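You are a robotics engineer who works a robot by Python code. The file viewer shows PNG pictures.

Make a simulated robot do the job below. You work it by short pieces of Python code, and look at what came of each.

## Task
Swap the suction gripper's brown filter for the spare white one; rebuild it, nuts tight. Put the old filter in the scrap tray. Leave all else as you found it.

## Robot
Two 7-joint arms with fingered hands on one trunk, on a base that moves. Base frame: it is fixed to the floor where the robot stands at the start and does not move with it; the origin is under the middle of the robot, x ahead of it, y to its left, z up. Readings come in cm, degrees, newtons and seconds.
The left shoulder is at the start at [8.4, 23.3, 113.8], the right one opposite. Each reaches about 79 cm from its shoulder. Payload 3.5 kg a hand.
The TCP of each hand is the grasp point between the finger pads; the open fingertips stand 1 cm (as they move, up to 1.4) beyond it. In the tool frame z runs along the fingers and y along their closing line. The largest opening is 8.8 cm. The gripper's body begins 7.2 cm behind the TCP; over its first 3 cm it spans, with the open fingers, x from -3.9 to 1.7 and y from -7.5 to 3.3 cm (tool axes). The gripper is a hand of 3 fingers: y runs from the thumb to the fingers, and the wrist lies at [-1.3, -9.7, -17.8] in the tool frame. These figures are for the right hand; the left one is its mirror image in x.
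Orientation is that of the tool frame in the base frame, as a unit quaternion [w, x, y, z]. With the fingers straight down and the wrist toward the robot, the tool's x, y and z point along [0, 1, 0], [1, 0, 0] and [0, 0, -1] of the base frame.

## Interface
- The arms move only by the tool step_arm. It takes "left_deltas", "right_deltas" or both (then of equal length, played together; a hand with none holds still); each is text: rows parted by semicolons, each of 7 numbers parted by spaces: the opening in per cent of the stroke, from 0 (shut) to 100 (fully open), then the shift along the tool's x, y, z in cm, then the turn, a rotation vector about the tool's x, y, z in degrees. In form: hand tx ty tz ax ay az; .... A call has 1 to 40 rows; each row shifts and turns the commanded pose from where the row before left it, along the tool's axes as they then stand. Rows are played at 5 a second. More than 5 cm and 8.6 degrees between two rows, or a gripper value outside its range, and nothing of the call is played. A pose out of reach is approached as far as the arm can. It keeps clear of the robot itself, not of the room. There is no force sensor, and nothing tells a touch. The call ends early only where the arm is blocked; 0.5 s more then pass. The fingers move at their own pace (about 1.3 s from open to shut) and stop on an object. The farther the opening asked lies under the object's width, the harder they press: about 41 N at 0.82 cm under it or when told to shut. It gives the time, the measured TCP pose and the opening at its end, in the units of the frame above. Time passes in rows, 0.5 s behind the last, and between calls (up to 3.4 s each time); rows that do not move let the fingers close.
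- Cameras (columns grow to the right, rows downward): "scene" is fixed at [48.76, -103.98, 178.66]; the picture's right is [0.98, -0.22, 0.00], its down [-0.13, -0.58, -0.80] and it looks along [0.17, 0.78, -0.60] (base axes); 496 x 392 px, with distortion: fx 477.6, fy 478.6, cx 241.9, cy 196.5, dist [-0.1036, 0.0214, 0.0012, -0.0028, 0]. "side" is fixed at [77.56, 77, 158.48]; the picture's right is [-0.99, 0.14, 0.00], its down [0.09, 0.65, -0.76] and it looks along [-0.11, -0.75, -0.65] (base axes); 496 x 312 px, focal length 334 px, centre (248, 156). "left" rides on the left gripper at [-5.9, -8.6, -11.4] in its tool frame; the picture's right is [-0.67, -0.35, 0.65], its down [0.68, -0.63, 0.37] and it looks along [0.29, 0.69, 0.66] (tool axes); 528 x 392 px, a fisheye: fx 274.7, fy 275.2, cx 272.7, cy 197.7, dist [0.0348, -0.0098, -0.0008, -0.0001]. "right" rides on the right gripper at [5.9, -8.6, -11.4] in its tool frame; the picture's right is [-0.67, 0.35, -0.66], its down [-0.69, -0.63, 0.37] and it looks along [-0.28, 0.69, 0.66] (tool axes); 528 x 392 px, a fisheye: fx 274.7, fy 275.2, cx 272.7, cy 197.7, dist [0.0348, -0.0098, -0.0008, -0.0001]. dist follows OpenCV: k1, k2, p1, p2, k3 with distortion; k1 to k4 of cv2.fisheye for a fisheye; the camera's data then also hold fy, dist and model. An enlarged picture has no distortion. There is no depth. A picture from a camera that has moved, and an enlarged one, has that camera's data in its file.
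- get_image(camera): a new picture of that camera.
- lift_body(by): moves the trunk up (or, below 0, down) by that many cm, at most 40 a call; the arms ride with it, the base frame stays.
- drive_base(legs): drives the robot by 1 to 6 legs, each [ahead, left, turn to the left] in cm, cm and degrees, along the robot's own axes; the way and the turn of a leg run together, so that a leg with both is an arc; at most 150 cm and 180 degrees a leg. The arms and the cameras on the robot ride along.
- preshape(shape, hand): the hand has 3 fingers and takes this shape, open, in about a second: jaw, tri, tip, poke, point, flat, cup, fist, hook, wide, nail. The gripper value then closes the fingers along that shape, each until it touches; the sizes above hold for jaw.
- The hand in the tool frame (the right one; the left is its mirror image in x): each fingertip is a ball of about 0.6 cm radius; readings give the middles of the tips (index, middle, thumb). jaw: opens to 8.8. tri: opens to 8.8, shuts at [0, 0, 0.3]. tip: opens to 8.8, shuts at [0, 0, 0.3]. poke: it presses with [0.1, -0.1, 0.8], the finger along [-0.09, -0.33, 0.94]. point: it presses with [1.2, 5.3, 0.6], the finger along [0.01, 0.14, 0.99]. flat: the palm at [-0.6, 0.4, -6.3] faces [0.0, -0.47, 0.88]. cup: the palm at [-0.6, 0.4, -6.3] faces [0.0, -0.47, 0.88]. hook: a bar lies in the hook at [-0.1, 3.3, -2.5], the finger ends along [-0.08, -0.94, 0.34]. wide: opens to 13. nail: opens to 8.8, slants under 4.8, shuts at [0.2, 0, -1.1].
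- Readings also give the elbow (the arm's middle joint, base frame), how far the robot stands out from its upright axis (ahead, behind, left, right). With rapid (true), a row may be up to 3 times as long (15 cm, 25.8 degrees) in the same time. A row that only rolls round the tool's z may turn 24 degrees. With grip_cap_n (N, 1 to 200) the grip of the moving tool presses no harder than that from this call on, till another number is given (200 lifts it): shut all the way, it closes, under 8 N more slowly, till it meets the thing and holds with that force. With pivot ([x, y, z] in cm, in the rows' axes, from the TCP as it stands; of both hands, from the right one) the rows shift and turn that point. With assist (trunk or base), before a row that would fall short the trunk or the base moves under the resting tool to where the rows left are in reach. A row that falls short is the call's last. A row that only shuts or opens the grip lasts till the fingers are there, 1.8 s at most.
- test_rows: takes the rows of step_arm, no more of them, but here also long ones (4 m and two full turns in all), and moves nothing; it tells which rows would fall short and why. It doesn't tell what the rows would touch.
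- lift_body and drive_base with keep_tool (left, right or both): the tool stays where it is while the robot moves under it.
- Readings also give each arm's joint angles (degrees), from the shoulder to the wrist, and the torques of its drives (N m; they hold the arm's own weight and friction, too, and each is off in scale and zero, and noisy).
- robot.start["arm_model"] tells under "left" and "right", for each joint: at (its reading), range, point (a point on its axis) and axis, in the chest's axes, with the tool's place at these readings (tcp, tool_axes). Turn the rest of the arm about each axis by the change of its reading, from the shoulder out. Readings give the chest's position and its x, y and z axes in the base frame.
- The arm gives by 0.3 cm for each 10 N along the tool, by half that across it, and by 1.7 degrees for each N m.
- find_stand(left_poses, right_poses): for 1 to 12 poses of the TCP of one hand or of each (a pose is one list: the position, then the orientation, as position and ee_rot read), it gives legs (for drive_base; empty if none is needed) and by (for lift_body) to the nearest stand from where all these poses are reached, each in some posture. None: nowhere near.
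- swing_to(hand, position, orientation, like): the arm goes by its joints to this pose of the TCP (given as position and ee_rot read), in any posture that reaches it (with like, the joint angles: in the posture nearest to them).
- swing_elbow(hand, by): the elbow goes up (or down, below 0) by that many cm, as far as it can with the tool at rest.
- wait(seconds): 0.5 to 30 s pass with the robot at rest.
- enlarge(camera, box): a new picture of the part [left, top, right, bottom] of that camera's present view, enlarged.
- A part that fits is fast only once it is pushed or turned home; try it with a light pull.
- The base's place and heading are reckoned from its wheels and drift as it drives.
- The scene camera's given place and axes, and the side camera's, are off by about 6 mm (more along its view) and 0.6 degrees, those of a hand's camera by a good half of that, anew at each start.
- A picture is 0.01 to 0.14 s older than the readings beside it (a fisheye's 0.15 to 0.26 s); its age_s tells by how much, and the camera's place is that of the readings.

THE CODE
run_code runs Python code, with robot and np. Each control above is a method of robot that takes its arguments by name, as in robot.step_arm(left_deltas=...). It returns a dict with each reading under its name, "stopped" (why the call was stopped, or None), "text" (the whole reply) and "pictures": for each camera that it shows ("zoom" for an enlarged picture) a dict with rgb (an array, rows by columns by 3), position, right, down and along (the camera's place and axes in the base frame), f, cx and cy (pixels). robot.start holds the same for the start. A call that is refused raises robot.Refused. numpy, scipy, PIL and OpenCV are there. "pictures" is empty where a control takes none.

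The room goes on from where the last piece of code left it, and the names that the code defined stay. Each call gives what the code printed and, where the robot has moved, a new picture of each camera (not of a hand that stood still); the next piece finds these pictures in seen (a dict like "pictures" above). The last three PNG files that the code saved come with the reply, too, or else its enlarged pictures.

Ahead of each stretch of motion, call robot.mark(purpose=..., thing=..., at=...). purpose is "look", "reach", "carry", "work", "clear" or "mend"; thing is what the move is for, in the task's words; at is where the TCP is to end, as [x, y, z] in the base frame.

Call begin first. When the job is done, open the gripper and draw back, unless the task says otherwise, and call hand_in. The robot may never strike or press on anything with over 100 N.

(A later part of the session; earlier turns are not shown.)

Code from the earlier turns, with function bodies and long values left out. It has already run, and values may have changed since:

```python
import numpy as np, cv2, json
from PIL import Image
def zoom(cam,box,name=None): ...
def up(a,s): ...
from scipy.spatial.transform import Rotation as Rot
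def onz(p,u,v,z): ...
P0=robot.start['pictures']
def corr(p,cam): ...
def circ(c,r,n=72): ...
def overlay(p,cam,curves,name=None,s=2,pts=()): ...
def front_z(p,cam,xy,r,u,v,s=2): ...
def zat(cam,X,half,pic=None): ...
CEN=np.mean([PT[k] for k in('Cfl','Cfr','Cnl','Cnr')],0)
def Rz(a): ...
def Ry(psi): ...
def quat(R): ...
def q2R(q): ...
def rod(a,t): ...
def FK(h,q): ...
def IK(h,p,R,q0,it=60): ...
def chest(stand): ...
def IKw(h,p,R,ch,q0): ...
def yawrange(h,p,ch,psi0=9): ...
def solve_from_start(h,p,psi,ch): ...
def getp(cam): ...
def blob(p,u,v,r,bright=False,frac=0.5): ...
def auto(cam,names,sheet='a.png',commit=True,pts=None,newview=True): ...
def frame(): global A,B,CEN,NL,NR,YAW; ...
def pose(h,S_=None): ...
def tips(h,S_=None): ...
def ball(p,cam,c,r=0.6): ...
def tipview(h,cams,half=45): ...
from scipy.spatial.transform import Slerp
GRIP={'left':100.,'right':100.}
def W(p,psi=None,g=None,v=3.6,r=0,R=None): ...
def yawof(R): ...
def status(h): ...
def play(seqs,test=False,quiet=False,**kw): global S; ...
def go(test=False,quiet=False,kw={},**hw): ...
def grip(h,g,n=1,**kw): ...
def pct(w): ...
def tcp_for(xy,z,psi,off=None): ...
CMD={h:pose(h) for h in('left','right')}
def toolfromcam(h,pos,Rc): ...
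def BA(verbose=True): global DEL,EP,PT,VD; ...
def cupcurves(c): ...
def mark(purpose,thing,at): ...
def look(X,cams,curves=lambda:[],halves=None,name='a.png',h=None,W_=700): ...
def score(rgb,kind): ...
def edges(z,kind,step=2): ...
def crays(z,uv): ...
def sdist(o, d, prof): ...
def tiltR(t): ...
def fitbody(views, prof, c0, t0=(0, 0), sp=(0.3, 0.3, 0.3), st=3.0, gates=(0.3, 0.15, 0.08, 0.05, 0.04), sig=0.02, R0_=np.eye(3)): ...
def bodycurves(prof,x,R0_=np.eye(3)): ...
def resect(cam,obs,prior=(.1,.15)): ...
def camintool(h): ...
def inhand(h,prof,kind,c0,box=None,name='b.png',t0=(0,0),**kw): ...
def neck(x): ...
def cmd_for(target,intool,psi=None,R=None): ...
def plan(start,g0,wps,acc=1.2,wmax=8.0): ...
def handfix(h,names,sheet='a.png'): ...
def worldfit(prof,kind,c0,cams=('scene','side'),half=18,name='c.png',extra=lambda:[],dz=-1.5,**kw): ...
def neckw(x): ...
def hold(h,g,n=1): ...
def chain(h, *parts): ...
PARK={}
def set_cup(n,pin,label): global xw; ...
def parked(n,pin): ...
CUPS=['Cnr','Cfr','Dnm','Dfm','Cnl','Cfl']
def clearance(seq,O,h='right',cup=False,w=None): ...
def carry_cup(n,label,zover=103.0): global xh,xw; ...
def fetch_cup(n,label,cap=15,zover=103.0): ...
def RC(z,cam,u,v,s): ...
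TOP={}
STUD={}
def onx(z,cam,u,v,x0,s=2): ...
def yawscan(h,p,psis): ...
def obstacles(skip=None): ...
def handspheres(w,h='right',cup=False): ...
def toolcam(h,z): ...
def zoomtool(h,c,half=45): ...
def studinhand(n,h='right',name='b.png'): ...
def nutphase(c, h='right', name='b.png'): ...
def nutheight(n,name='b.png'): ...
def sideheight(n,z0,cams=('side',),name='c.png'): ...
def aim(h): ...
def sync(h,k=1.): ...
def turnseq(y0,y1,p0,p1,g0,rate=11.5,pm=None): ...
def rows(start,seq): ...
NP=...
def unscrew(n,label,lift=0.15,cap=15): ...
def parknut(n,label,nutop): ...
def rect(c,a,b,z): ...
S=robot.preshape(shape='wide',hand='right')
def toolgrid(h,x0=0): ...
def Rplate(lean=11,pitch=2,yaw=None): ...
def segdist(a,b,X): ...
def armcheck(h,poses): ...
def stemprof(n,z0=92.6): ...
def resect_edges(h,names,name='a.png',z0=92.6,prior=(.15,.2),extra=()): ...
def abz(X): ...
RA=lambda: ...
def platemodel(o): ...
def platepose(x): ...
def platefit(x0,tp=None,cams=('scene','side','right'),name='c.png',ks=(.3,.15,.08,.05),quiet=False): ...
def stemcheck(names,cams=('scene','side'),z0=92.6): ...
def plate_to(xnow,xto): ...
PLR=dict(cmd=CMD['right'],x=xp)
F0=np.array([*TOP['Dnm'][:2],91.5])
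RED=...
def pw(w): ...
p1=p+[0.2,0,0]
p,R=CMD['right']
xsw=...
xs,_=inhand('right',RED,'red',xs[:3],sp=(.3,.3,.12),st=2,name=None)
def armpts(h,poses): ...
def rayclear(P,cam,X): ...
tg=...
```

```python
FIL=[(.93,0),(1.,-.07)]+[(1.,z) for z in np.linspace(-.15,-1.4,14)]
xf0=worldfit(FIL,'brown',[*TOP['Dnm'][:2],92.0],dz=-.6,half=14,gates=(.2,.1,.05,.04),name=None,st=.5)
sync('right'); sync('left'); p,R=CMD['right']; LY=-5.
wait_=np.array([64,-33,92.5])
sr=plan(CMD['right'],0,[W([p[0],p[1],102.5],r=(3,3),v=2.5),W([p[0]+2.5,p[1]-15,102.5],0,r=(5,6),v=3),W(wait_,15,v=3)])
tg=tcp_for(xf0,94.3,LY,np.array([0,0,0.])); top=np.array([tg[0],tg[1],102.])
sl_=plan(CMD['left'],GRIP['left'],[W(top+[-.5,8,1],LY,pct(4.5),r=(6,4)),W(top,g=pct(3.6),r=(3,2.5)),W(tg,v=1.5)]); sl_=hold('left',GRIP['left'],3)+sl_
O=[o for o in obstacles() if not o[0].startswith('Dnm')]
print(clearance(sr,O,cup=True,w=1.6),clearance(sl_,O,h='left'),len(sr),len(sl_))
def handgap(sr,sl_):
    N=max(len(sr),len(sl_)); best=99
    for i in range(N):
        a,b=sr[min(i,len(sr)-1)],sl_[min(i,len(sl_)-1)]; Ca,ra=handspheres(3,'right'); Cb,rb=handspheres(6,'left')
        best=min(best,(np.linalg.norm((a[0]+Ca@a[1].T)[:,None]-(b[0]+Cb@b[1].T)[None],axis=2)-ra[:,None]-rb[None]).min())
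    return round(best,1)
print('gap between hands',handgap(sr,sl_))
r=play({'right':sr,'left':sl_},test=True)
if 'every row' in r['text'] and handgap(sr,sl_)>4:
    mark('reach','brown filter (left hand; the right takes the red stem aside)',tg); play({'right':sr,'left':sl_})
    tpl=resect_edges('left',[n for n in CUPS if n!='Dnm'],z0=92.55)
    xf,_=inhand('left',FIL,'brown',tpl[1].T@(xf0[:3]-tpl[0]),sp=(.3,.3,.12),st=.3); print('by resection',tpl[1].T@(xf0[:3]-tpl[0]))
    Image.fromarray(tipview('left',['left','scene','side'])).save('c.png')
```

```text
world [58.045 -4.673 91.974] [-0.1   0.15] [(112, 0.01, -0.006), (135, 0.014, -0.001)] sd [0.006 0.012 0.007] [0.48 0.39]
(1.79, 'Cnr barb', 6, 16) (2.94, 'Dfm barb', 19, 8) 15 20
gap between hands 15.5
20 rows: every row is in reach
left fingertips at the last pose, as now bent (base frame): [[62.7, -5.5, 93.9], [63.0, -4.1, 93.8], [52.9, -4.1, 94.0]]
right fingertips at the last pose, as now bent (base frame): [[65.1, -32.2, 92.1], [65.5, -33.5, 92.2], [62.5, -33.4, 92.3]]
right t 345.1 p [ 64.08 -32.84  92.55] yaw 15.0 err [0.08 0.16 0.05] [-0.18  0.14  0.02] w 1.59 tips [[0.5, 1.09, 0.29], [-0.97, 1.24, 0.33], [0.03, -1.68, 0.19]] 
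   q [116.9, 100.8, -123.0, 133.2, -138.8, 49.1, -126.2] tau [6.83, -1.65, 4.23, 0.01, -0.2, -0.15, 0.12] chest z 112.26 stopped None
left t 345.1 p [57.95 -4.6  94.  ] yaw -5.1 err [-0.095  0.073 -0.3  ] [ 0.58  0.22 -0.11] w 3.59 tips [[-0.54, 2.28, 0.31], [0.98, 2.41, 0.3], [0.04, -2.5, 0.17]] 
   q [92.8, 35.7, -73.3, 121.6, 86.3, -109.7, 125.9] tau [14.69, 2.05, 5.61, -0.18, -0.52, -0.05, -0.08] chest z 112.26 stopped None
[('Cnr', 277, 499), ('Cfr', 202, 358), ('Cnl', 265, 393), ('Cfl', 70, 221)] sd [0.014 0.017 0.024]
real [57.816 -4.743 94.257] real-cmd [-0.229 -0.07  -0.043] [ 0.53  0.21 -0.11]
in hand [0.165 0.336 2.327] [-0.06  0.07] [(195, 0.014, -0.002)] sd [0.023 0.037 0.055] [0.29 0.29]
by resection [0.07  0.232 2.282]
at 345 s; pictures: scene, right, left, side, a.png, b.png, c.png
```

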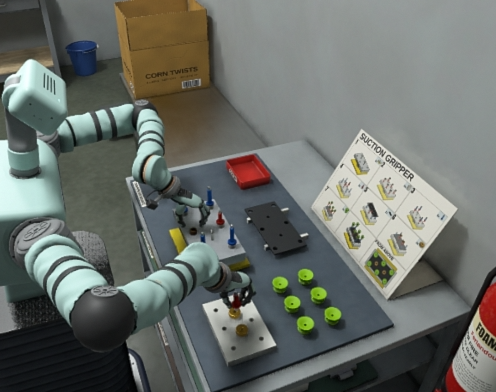

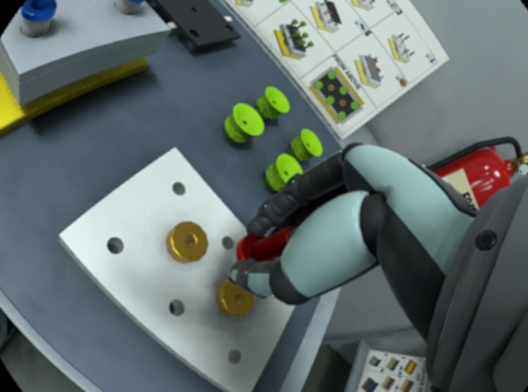

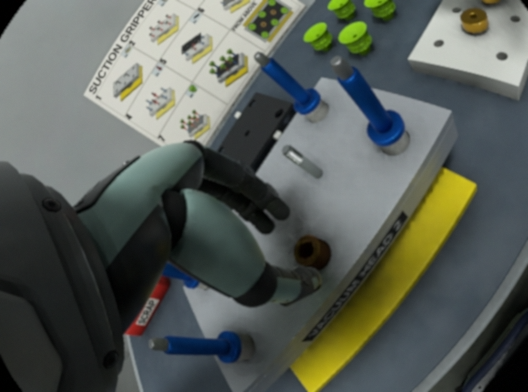

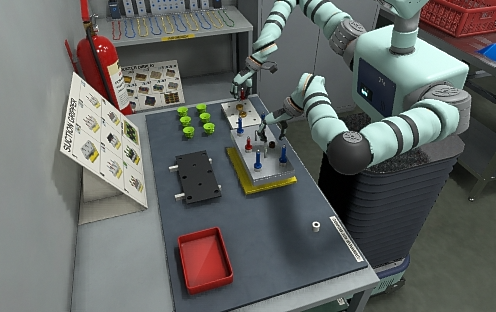

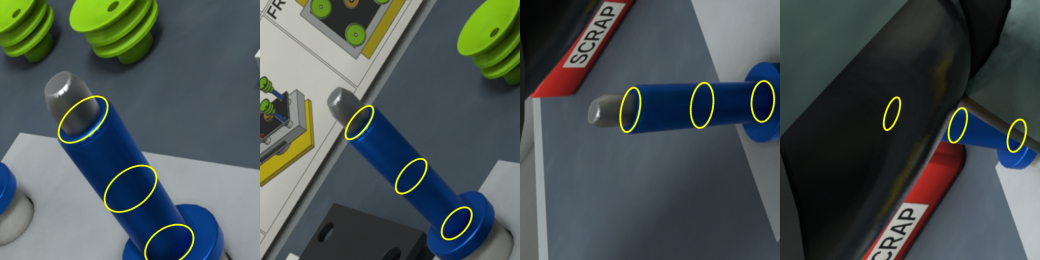

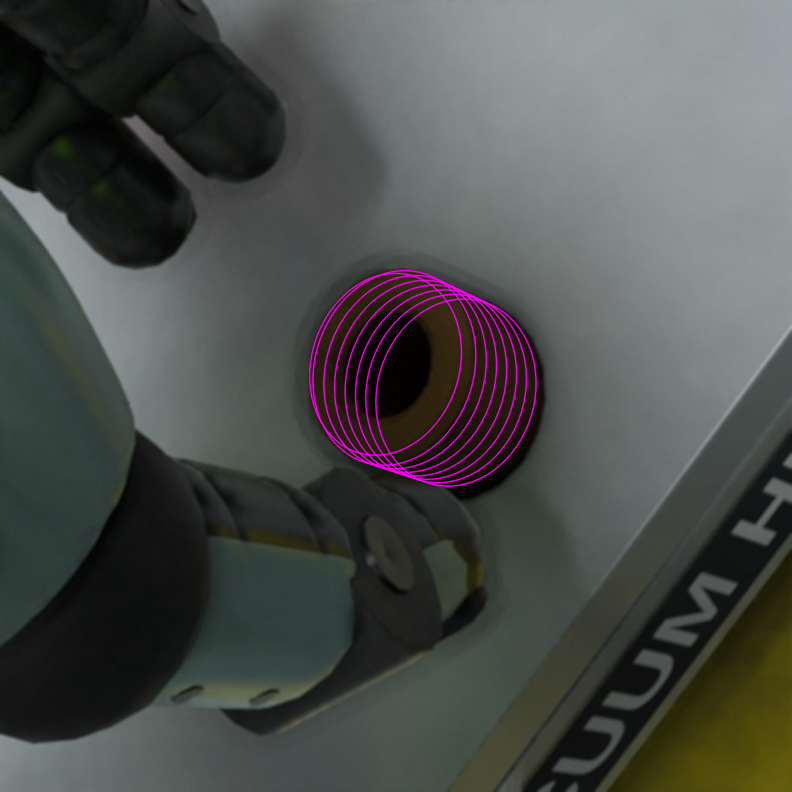

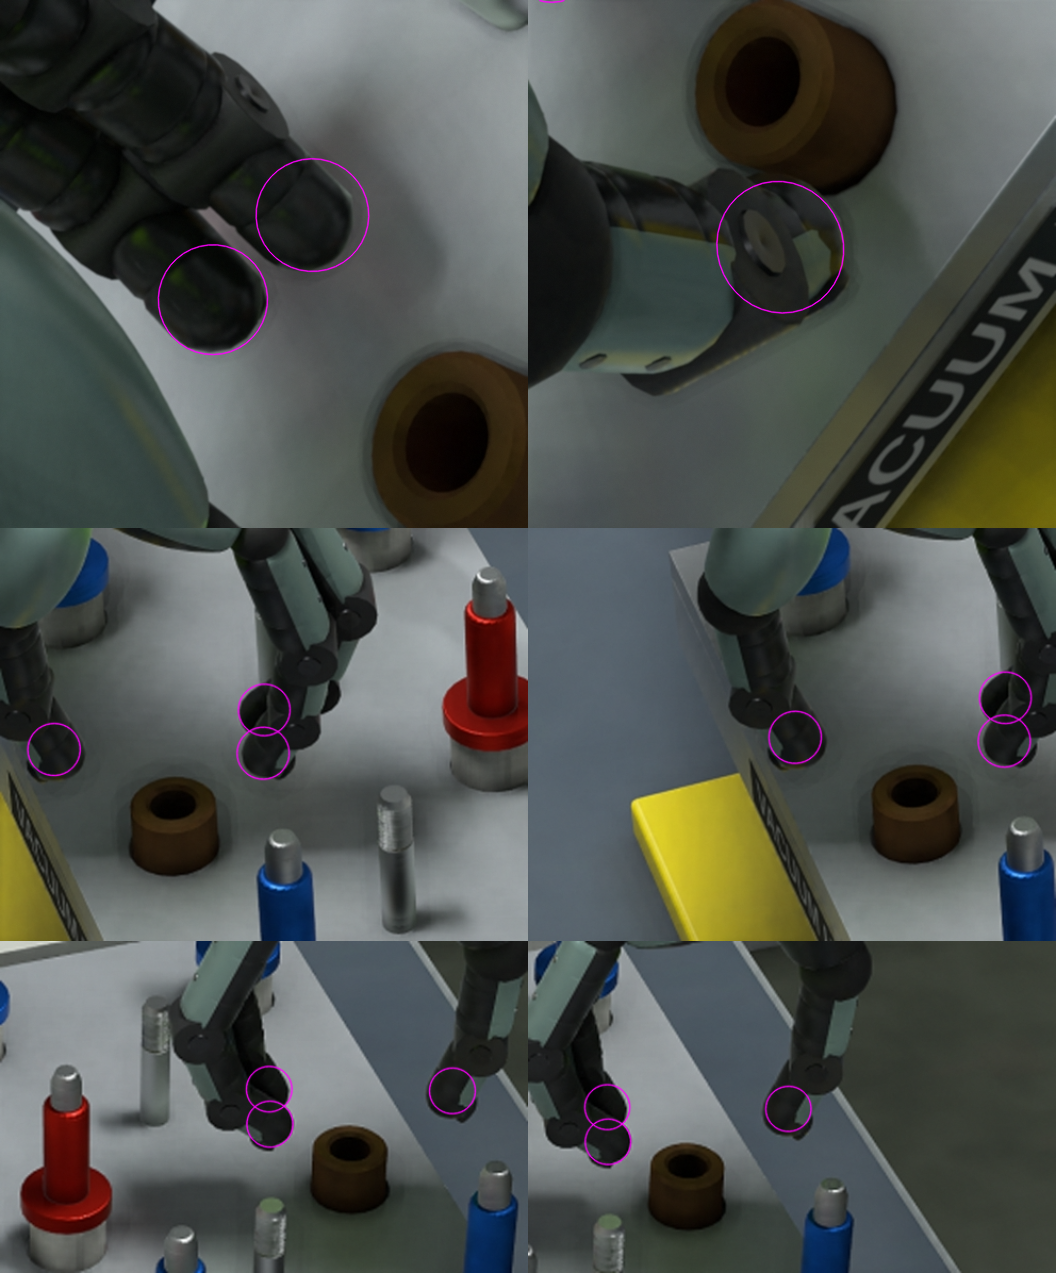

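```python
print(aim('left'),CMD['left'][0]); sync('left'); p,R=CMD['left']; print(p)
tg=np.array([58.045+.04,-4.673+.03,91.92]); mark('reach','brown filter',tg)
play({'left':chain('left',[W(tg+[0,0,1],v=.9),W(tg,v=.6)],0)},grip_cap_n=9)
xf=worldfit(FIL,'brown',xf0[:3],dz=0,half=16,gates=(.2,.1,.05,.04),st=2)
xfh,_=inhand('left',FIL,'brown',[.1,.15,.2],sp=(.3,.3,.3),st=1); FIL0=dict(cmd=CMD['left'],xf=xf,xfh=xfh)
```

```text
[57.925 -4.629 94.093] [58.045 -4.673 94.3  ]
[57.933 -4.62  94.065]
left t 347.8 p [58.06 -4.59 91.98] yaw -5.1 err [-0.025  0.053  0.06 ] [ 0.58  0.22 -0.11] w 1.52 tips [[-0.45, 1.26, 0.22], [0.96, 0.85, 0.46], [0.01, -1.81, 0.31]] 
   q [89.5, 34.7, -73.9, 121.1, 82.6, -109.7, 125.4] tau [14.72, 1.64, 5.38, 0.23, -0.35, 0.09, -0.1] chest z 112.25 stopped None
world [57.936 -4.612 92.026] [-1.94  1.19] [(84, 0.013, -0.008), (51, 0.013, -0.0)] sd [0.014 0.021 0.005] [1.21 0.98]
in hand [0.041 0.039 0.155] [-0.5   0.64] [(161, 0.011, -0.0)] sd [0.026 0.045 0.056] [0.91 0.8 ]
at 348 s; pictures: scene, left, side, c.png, b.png
```

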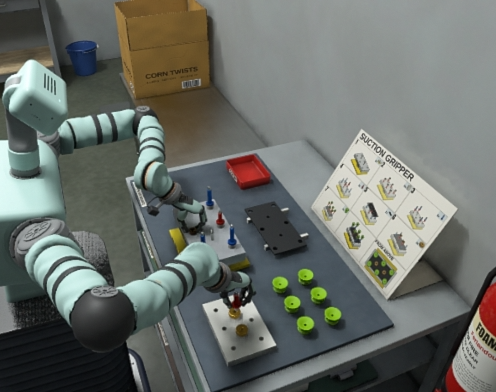

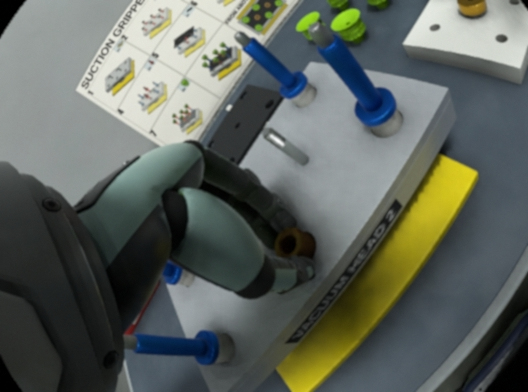

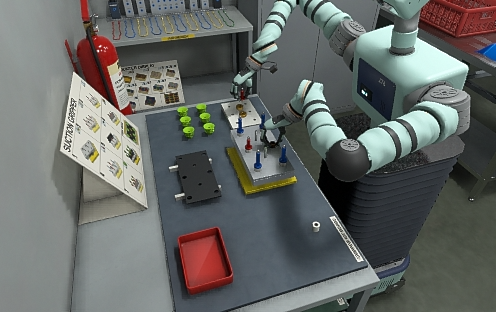

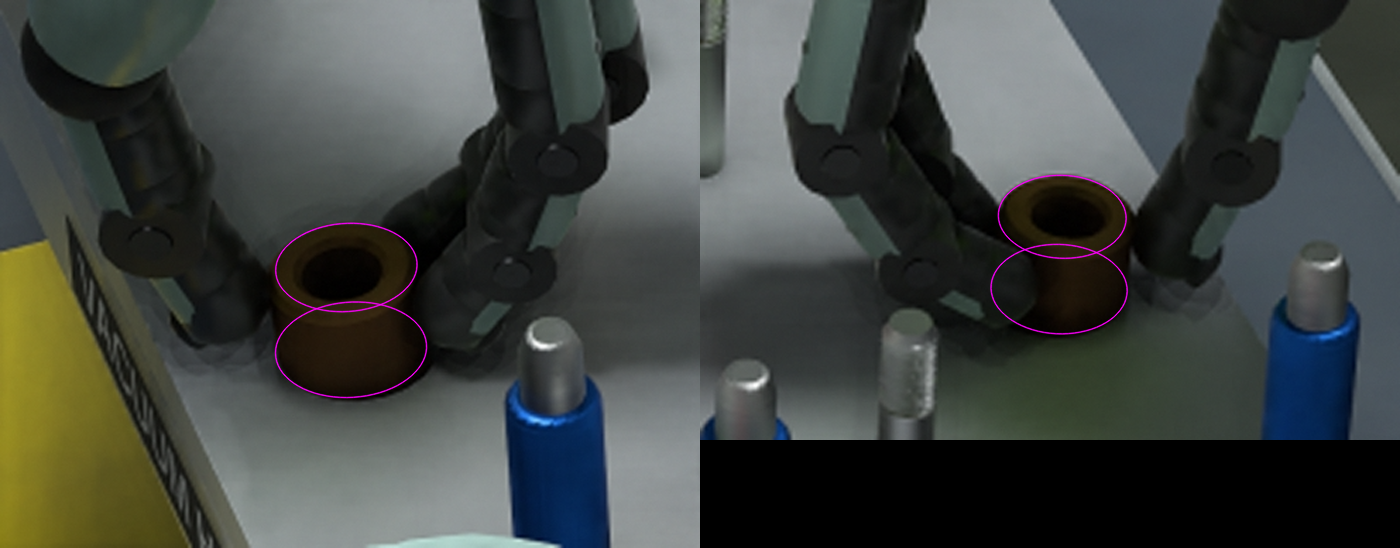

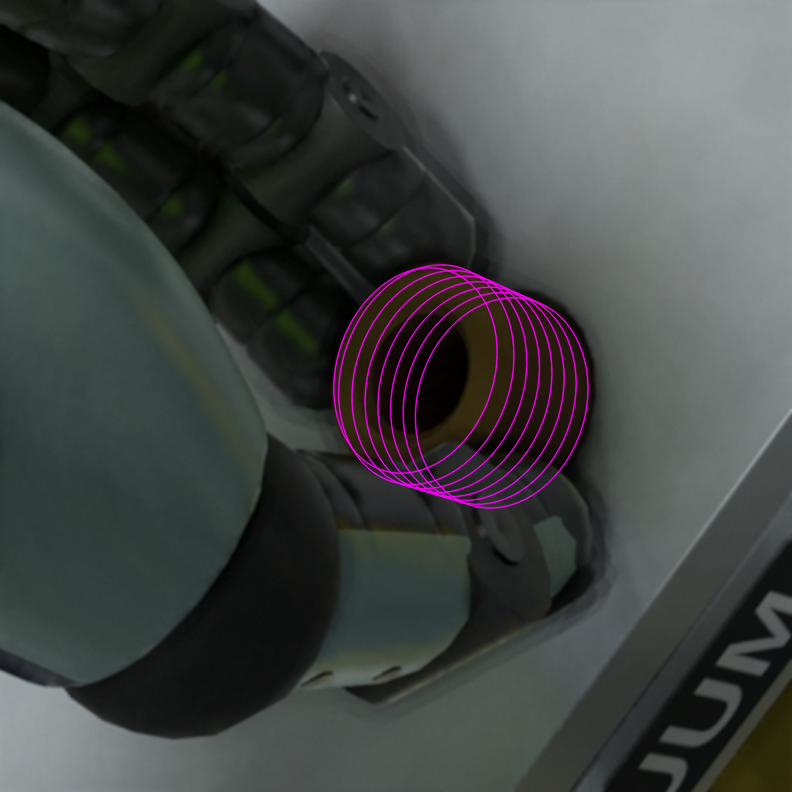

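```python
status('left'); status('right')
sc=corr(P0['scene'],'scene'); sd=corr(P0['side'],'side')
zt1=zat('scene',[82,30,85],32); zt2=zat('side',[82,30,85],50)
TC=np.array([82,30.2,0])
overlay(zt1,'scene',[rect(TC,5.3,7.4,86.2),rect(TC,5.,7.,83.4)],'a.png',s=1.6); overlay(zt2,'side',[rect(TC,5.3,7.4,86.2),rect(TC,5.,7.,83.4)],'b.png',s=1.6)
SP=PT['Spare']; print('spare',SP)
ims=[]
for cam in('scene','side'):
    z=zat(cam,SP-[0,0,1],14); im=overlay(z,cam,[circ(SP,1.),circ(SP,.53),circ([*SP[:2],83.2],1.)],s=1.4); ims.append(cv2.copyMakeBorder(im,0,560-im.shape[0],0,0,cv2.BORDER_CONSTANT))
Image.fromarray(np.hstack(ims)).save('c.png')
TY=10.
for ps in([(np.array([58,-4.6,102]),Ry(LY)),(np.array([81.5,29.5,85.6]),Ry(TY))],[(np.array([81.5,29.5,95]),Ry(TY)),(np.array([*SP[:2],85.2]),Ry(-15))]):
    P,q,e=armpts('left',ps); print(q.round(0),round(e,2),P.round(0).tolist())
```

```text
left t 347.8 p [58.06 -4.59 91.98] yaw -5.1 err [-0.025  0.053  0.06 ] [ 0.58  0.22 -0.11] w 1.52 tips [[-0.45, 1.26, 0.22], [0.96, 0.85, 0.46], [0.01, -1.81, 0.31]] 
   q [89.5, 34.7, -73.9, 121.1, 82.6, -109.7, 125.4] tau [14.72, 1.64, 5.38, 0.23, -0.35, 0.09, -0.1] chest z 112.25 stopped None
right t 347.8 p [ 64.08 -32.84  92.55] yaw 15.1 err [0.08 0.16 0.05] [-0.18  0.14  0.11] w 1.59 tips [[0.5, 1.09, 0.29], [-0.96, 1.42, 0.35], [0.03, -1.68, 0.19]] 
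   q [117.1, 101.0, -122.9, 133.3, -138.6, 49.2, -126.5] tau [6.66, -0.63, 4.22, -0.22, -0.16, -0.18, 0.12] chest z 112.25 stopped None
spare [51.375 23.676 85.238]
[ 73.  45. -55.  55.  74. -63.  46.] 0.0 [[20.0, 16.0, 113.0], [43.0, 33.0, 106.0], [72.0, 29.0, 103.0], [80.0, 29.0, 94.0]]
[ 43.  92. -55. 135.  59. -50.  64.] 0.0 [[19.0, 16.0, 112.0], [23.0, 46.0, 113.0], [42.0, 27.0, 103.0], [49.0, 24.0, 93.0]]
at 348 s; pictures: a.png, b.png, c.png
```

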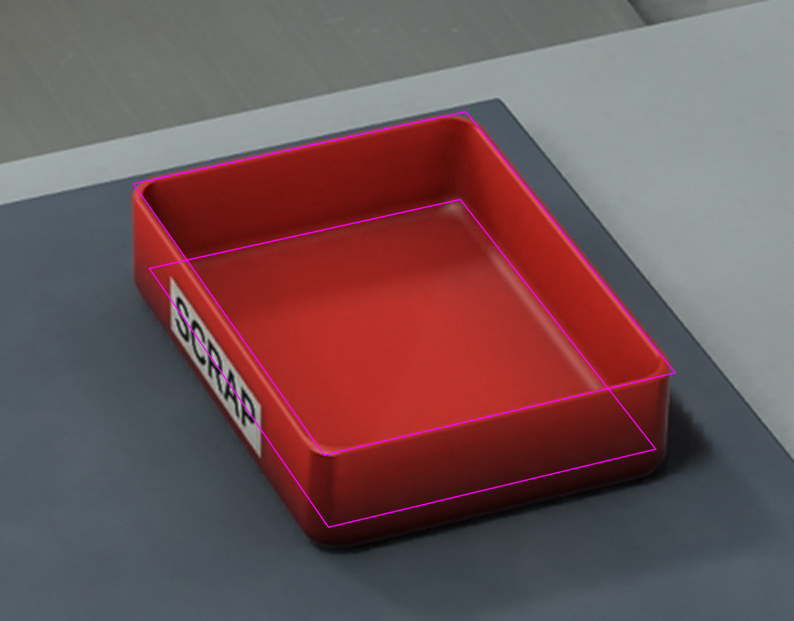

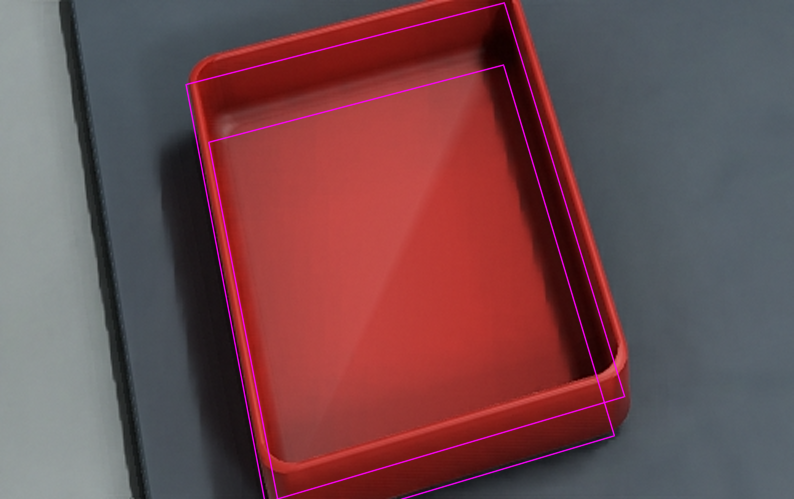

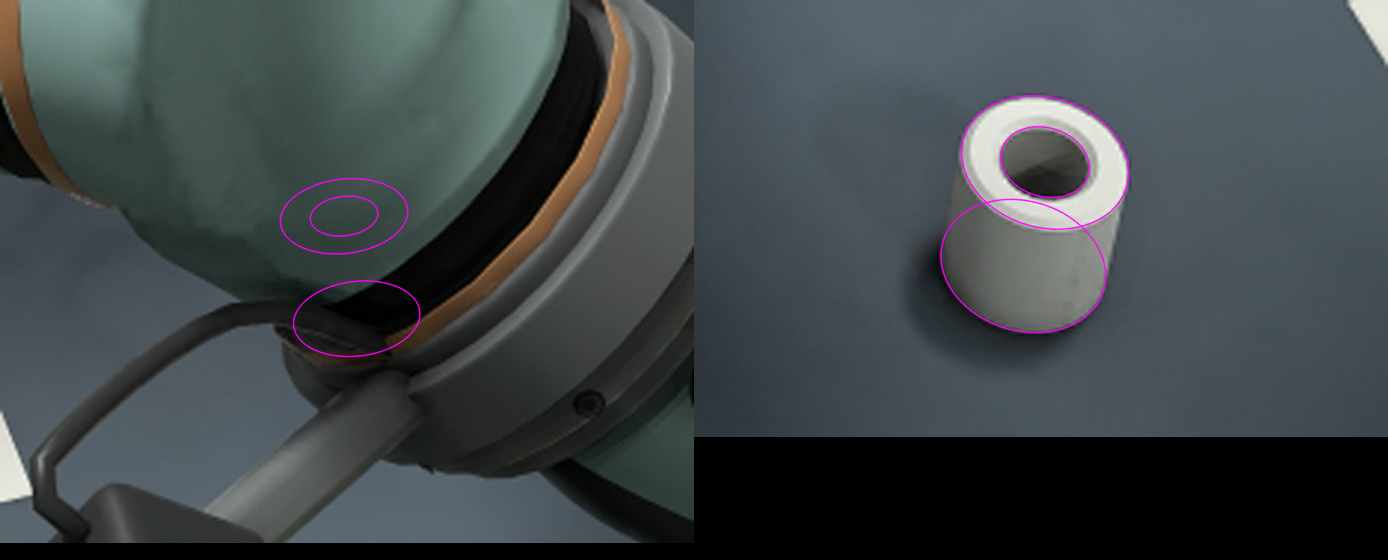

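```python
p,R=CMD['left']; p1=p+[0.1,0,0]; tg=np.array([81.9,29.4,85.6]); top=np.array([p1[0],p1[1],102.]); u=(tg-top)*[1,1,0]; D=np.linalg.norm(u); u/=D
O=[o for o in obstacles() if not o[0].startswith('Dnm')]
for lev in np.arange(9,D-8,2.):
    seq=plan(CMD['left'],0,[W(p1+[0,0,.1],v=.2),W(p1+[0,0,1.],v=.35),W(top,r=(3.5,3)),W(top+u*lev,LY+(TY-LY)*lev/D,r=(4,6)),W(tg+[0,0,6],TY,r=(7,3)),W(tg+[0,0,.9],v=1.6),W(tg,v=.45)])
    c=clearance(seq[6:],O,h='left',cup=True,w=1.6)
    if c[0]>1.4: break
print(c,lev)
r=play({'left':seq},test=True)
if 'every row' in r['text'] and c[0]>1:
    mark('carry','brown filter to the scrap tray',tg); play({'left':seq})
    xfh,_=inhand('left',FIL,'brown',FIL0['xfh'][:3],sp=(.3,.3,.3),st=2)
    z=zat('side',tg-[0,0,1],24); overlay(z,'side',[circ([*tg[:2],83.5],1.),circ([*tg[:2],85.55],1.)],'a.png',s=1.8)
    HOLE=np.array([*TOP['Dnm'][:2],90.6]); ims=[]
    for cam in('scene','side'):
        z=zat(cam,HOLE,14); im=overlay(z,cam,[circ(HOLE,1.1),circ(HOLE-[0,0,.6],1.1)],s=1.4); ims.append(cv2.copyMakeBorder(im,0,560-im.shape[0],0,0,cv2.BORDER_CONSTANT))
    Image.fromarray(np.hstack(ims)).save('c.png')
```

```text
(1.32, 'Cfl barb', 4, 16) 33.0
26 rows: every row is in reach
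left fingertips at the last pose, as now bent (base frame): [[83.4, 29.1, 85.5], [82.6, 30.4, 85.4], [80.2, 29.1, 85.5]]
left t 354.1 p [82.04 29.43 85.86] yaw 9.8 err [0.14 0.03 0.26] [ 0.18 -0.15 -0.18] w 1.14 tips [[-0.49, 1.13, 0.32], [0.96, 0.63, 0.35], [-0.02, -1.47, 0.25]] 
   q [72.9, 44.3, -52.7, 55.6, 73.1, -64.5, 46.3] tau [18.88, 4.4, 4.83, 1.02, -0.1, 0.29, -0.12] chest z 112.36 stopped None
in hand [-0.094  0.074  0.207] [-0.21 -1.  ] [(61, 0.011, 0.002)] sd [0.098 0.158 0.181] [1.75 1.8 ]
at 354 s; pictures: scene, left, side, b.png, a.png, c.png
```

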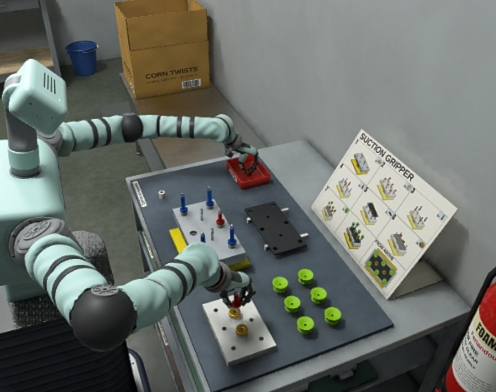

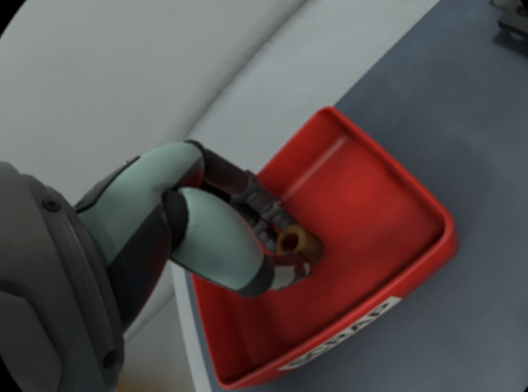

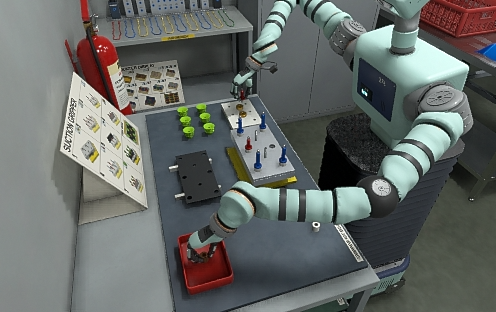

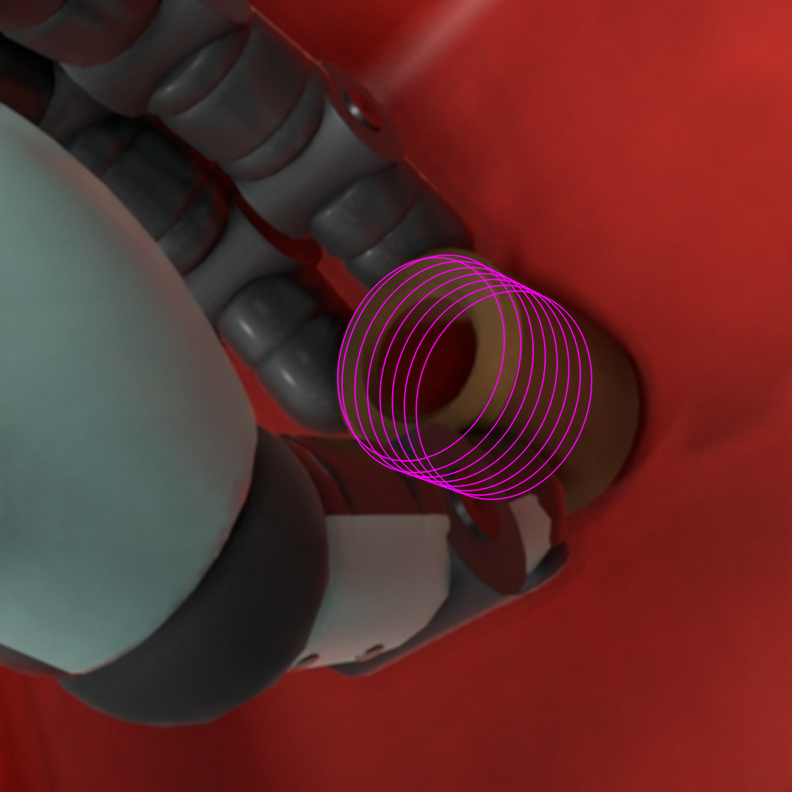

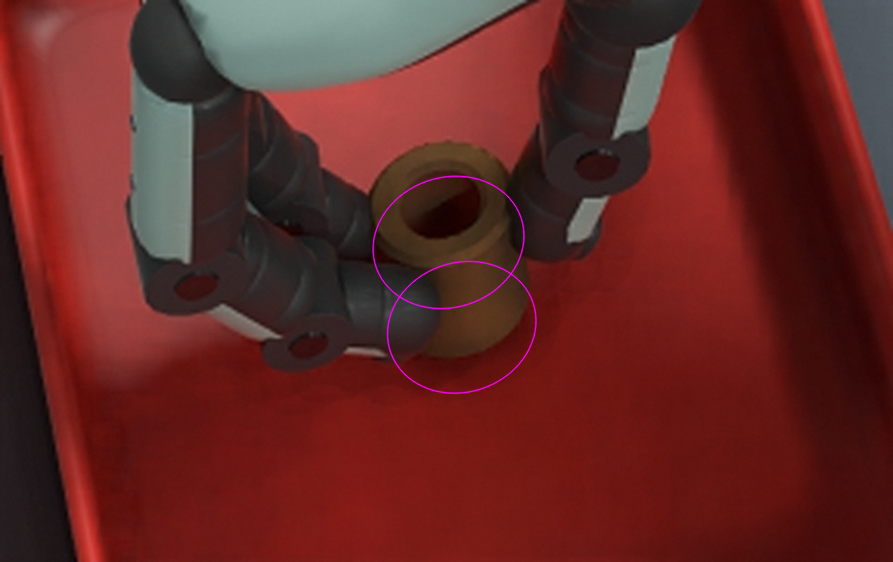

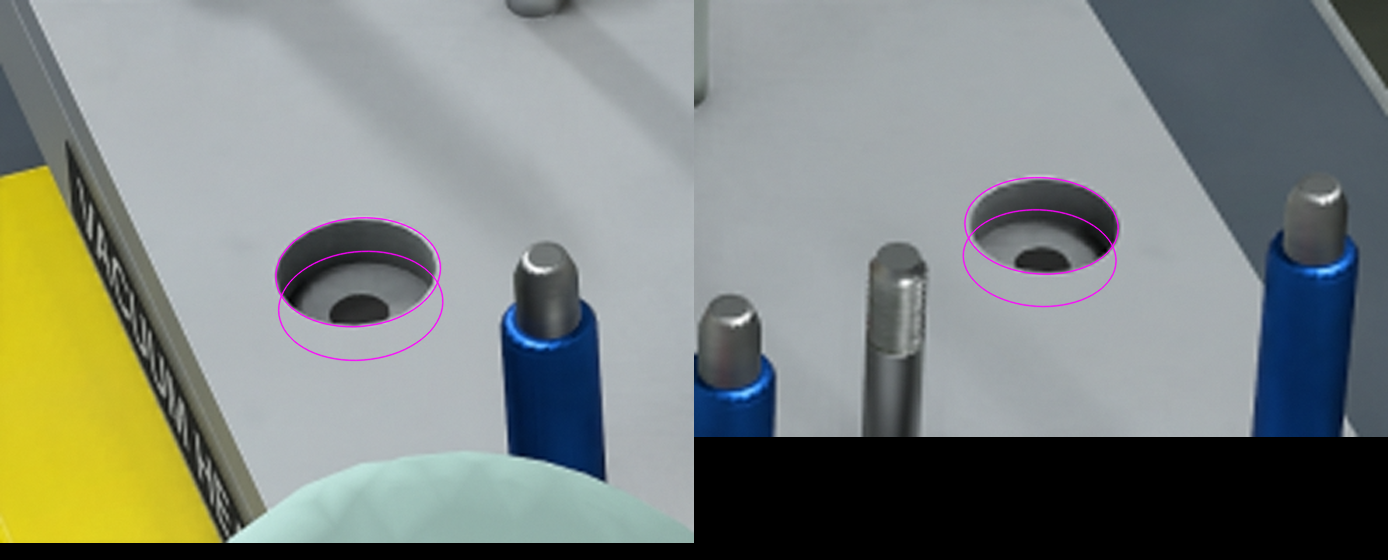

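```python
sync('left'); p,R=CMD['left']; SPY=-15.
tg=tcp_for(SP,87.4,SPY,np.array([0.1,-0.05,0])); top=tg+[0,0,4.5]
seq=chain('left',pct(3.6),[W(p+[0,0,6.5],r=(3,5),v=2.5),W(top,SPY,r=(6,2.8)),W(tg,v=1.4)])
r=play({'left':seq},test=True)
if 'every row' in r['text']:
    mark('clear','brown filter in the scrap tray',p+[0,0,3]); play({'left':seq[:1]},quiet=True)
    mark('reach','spare white filter',tg); play({'left':seq[1:]})
    print('aim',aim('left'))
    z=zoomtool('left',CMD['left'][1].T@(SP-pose('left')[0]),50); Image.fromarray(up(z['rgb'],1.5)).save('b.png'); zsp=z
    look(SP+[0,0,1],['scene','side'],lambda:[circ(SP,1.)],h='left',name='c.png',halves=dict(scene=20,side=24))
    z=zat('side',[81.9,29.4,85],50); Image.fromarray(up(z['rgb'],1.3)).save('a.png')
```

```text
17 rows: every row is in reach
left fingertips at the last pose, as now bent (base frame): [[52.3, 22.9, 87.1], [52.3, 24.4, 87.1], [49.9, 24.1, 87.2]]
left t 359.2 p [51.21 23.65 87.42] yaw -15.1 err [-0.187  0.084  0.02 ] [ 0.45  0.35 -0.11] w 3.45 tips [[-0.52, 2.49, 0.39], [0.86, 2.38, 0.33], [0.08, -2.47, 0.3]] 
   q [37.8, 93.0, -43.8, 137.3, 67.1, -54.5, 61.5] tau [7.63, 5.4, 4.67, 0.02, -0.33, 0.26, -0.09] chest z 112.31 stopped None
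aim [51.324 23.672 87.407]
at 359 s; pictures: scene, left, side, b.png, c.png, a.png
```

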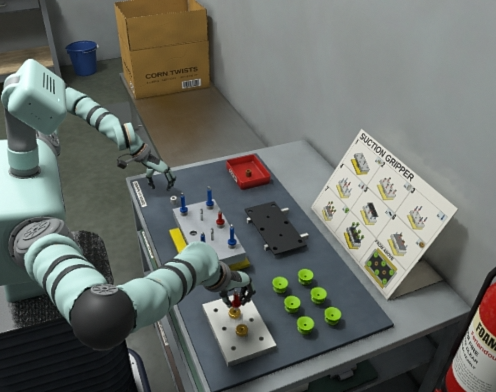

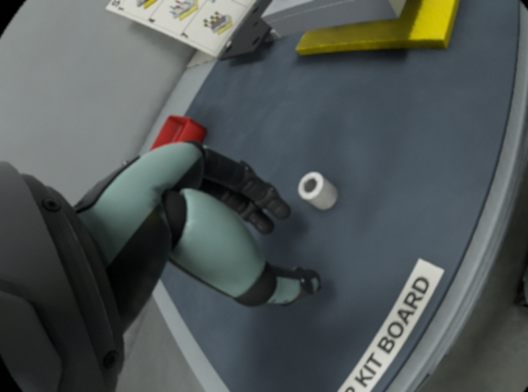

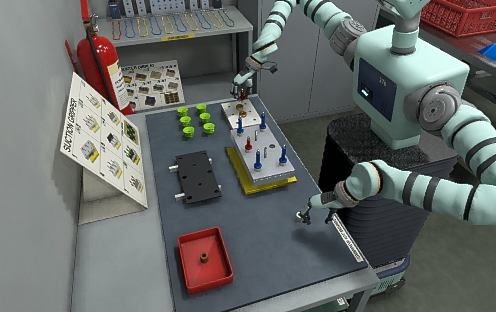

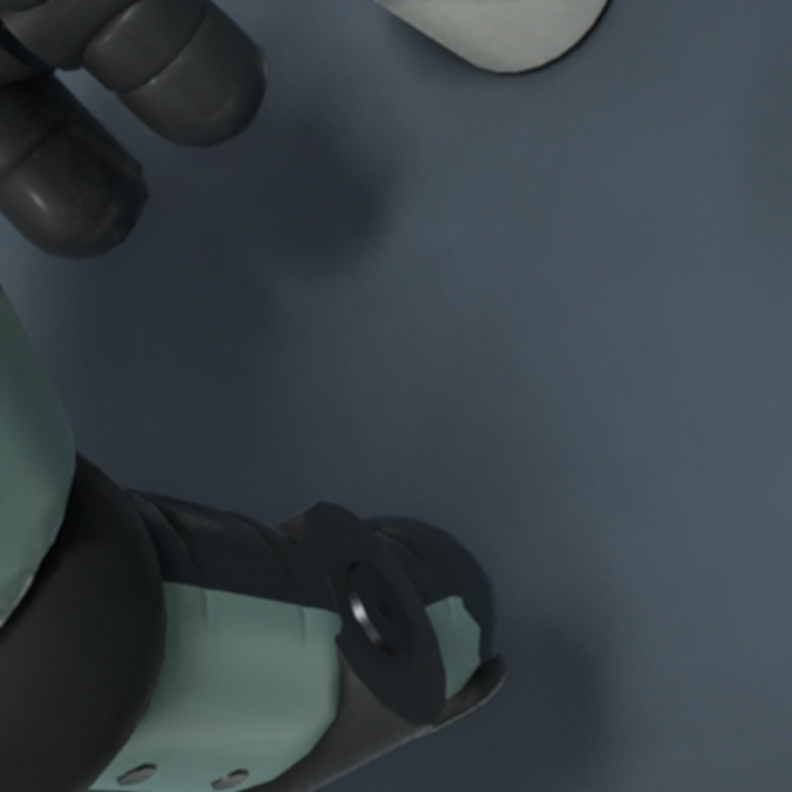

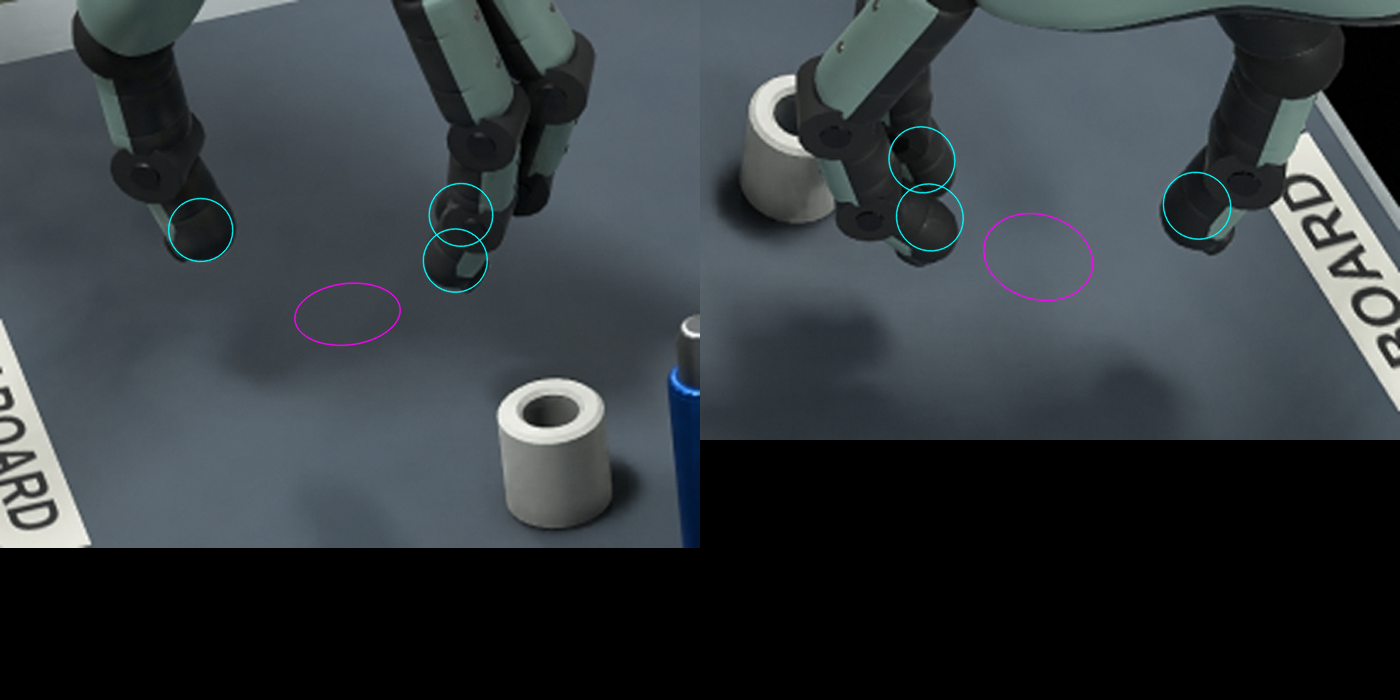

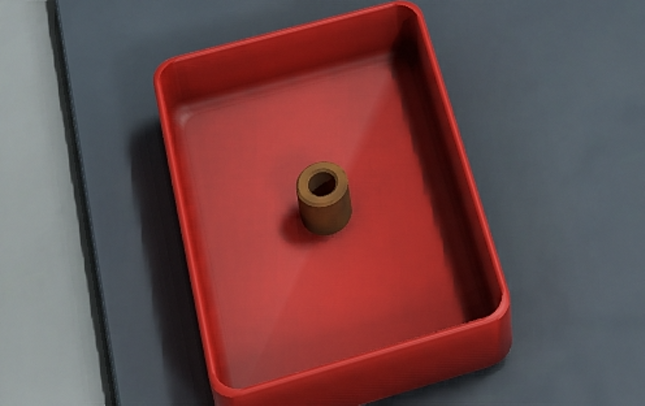

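```python
_score=score
def score(rgb,kind):
    if kind=='white':
        a=cv2.GaussianBlur(rgb.astype(np.float32),(0,0),0.8); r,g,b=a[...,0],a[...,1],a[...,2]
        return r, (r>0.93*b)&(r>0.85*g)&(r<1.25*b), r>62
    return _score(rgb,kind)
pl=getp('left'); g_=onz(corr(pl,'left'),311,184,85.24); print('by the left camera',g_)
FILW=[(.93,0),(1.,-.07)]+[(1.,z) for z in np.linspace(-.15,-1.93,16)]+[(.93,-2.0)]
xsp=worldfit(FILW,'white',g_,dz=-1,half=16,gates=(.4,.2,.1,.05,.04),st=.5,sp=(.5,.5,.05))
print('moved by',xsp[:3]-SP)
for n in CUPS:
    if n!='Dnm': pass
z2=zat('side',CEN-[0,0,7],40); overlay(z2,'side',[circ(TOP[n],.28) for n in CUPS if n!='Dnm']+[circ(STUD[n],.3) for n in 'LR']+[circ(HOLE,1.1)],'a.png',s=1.8)
z3=zoom('scene',[195,195,355,365]); c_,R_=platepose(PLR['x'])
overlay(z3,'scene',[circ(PARK[n][:3]+[0,0,.71],2.) for n in CUPS]+[circ(NP[n][:3],1.45) for n in 'LR']+[rect(c_,5.2,11,c_[2])],'b.png',s=2)
```

```text
by the left camera [54.195 20.287 85.24 ]
world [54.815 19.813 85.242] [-0.02 -0.08] [(121, 0.011, 0.003), (94, 0.016, 0.004)] sd [0.008 0.012 0.007] [0.48 0.34]
moved by [ 3.44  -3.862  0.004]
at 359 s; pictures: c.png, a.png, b.png
```

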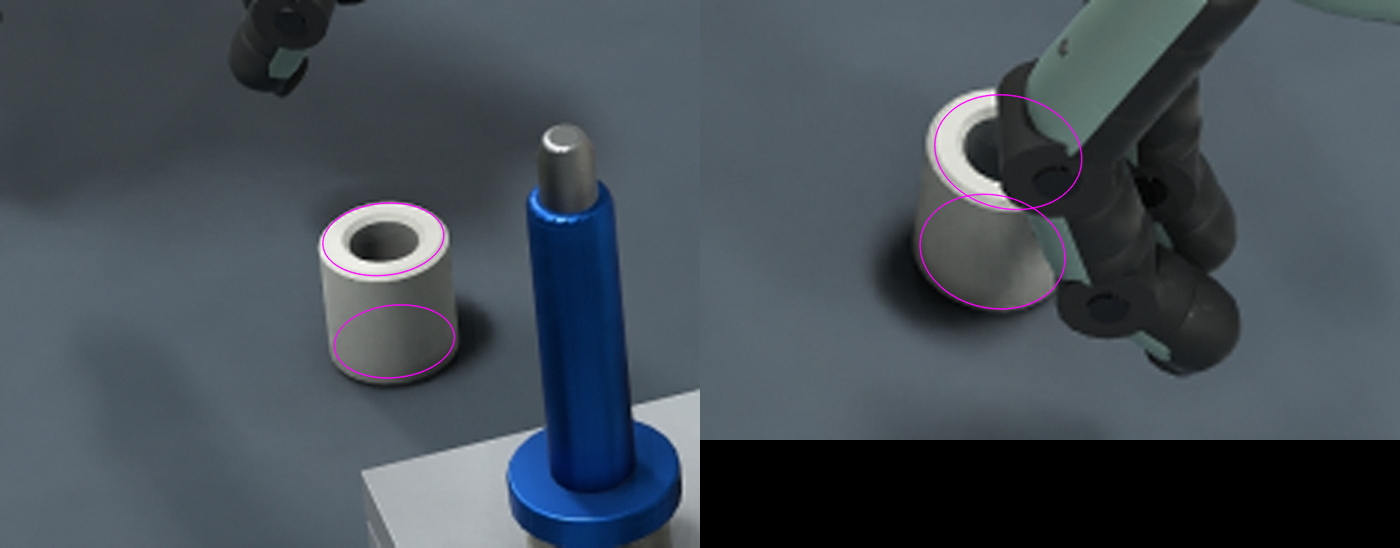

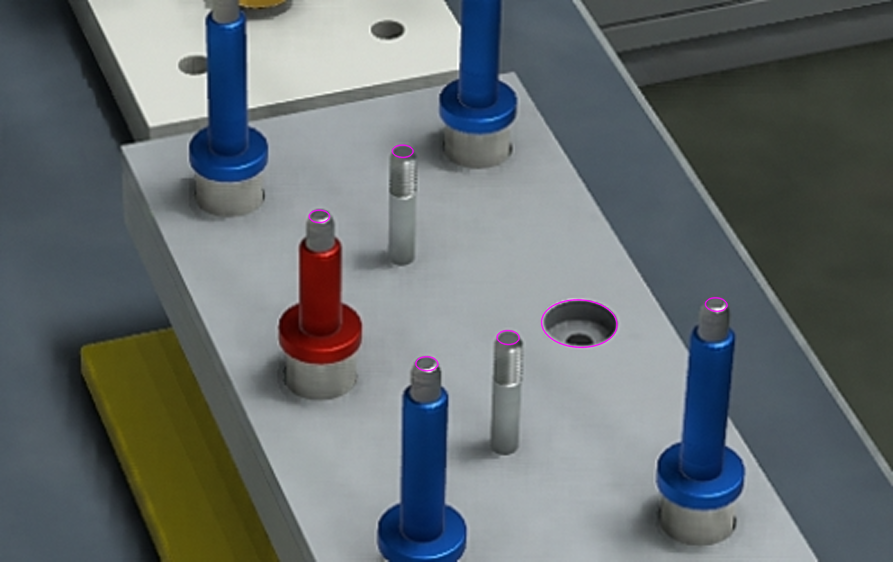

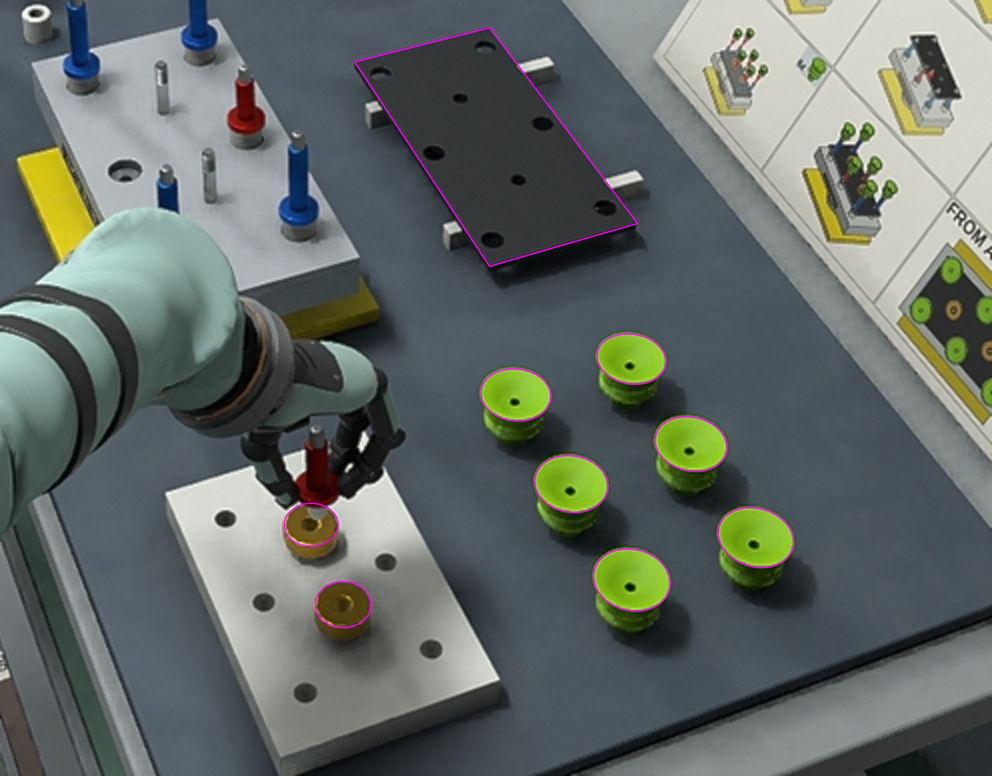

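```python
sync('left'); p,R=CMD['left']; SP=xsp[:3].copy()
tg=tcp_for(SP,87.0,SPY,np.array([0.1,-0.05,0])); mark('mend','spare white filter, at its new place',tg)
go(left=[W(tg,v=2.)])
xsp=worldfit(FILW,'white',SP,dz=-1,half=16,gates=(.4,.2,.1,.05,.04),st=.5,sp=(.5,.5,.05),name=None); print('moved by',xsp[:3]-SP,'aim',aim('left'))
xwh,_=inhand('left',FILW,'white',[.25,.2,2.05],sp=(.3,.3,.12),st=.3)
look(SP+[0,0,1],['scene','side'],lambda:[circ(SP,1.)],h='left',name='c.png',halves=dict(scene=20,side=24))
```

```text
left t 360.4 p [54.86 19.79 87.05] yaw -15.1 err [0.023 0.086 0.05 ] [ 0.5   0.1  -0.11] w 3.45 tips [[-0.52, 2.49, 0.39], [0.86, 2.38, 0.33], [0.08, -2.47, 0.3]] 
   q [45.7, 79.2, -46.9, 133.3, 68.2, -68.2, 66.9] tau [9.6, 4.69, 5.12, 0.64, -0.4, 0.28, -0.06] chest z 112.31 stopped None
world [54.816 19.766 85.274] [0.09 0.11] [(128, 0.012, 0.001), (152, 0.015, -0.003)] sd [0.007 0.011 0.007] [0.47 0.33]
moved by [ 0.002 -0.047  0.032] aim [54.858 19.705 86.907]
in hand [0.104 0.189 1.915] [-0.02  0.06] [(28, 0.02, 0.005)] sd [0.033 0.041 0.069] [0.3 0.3]
at 360 s; pictures: scene, left, side, b.png, c.png
```

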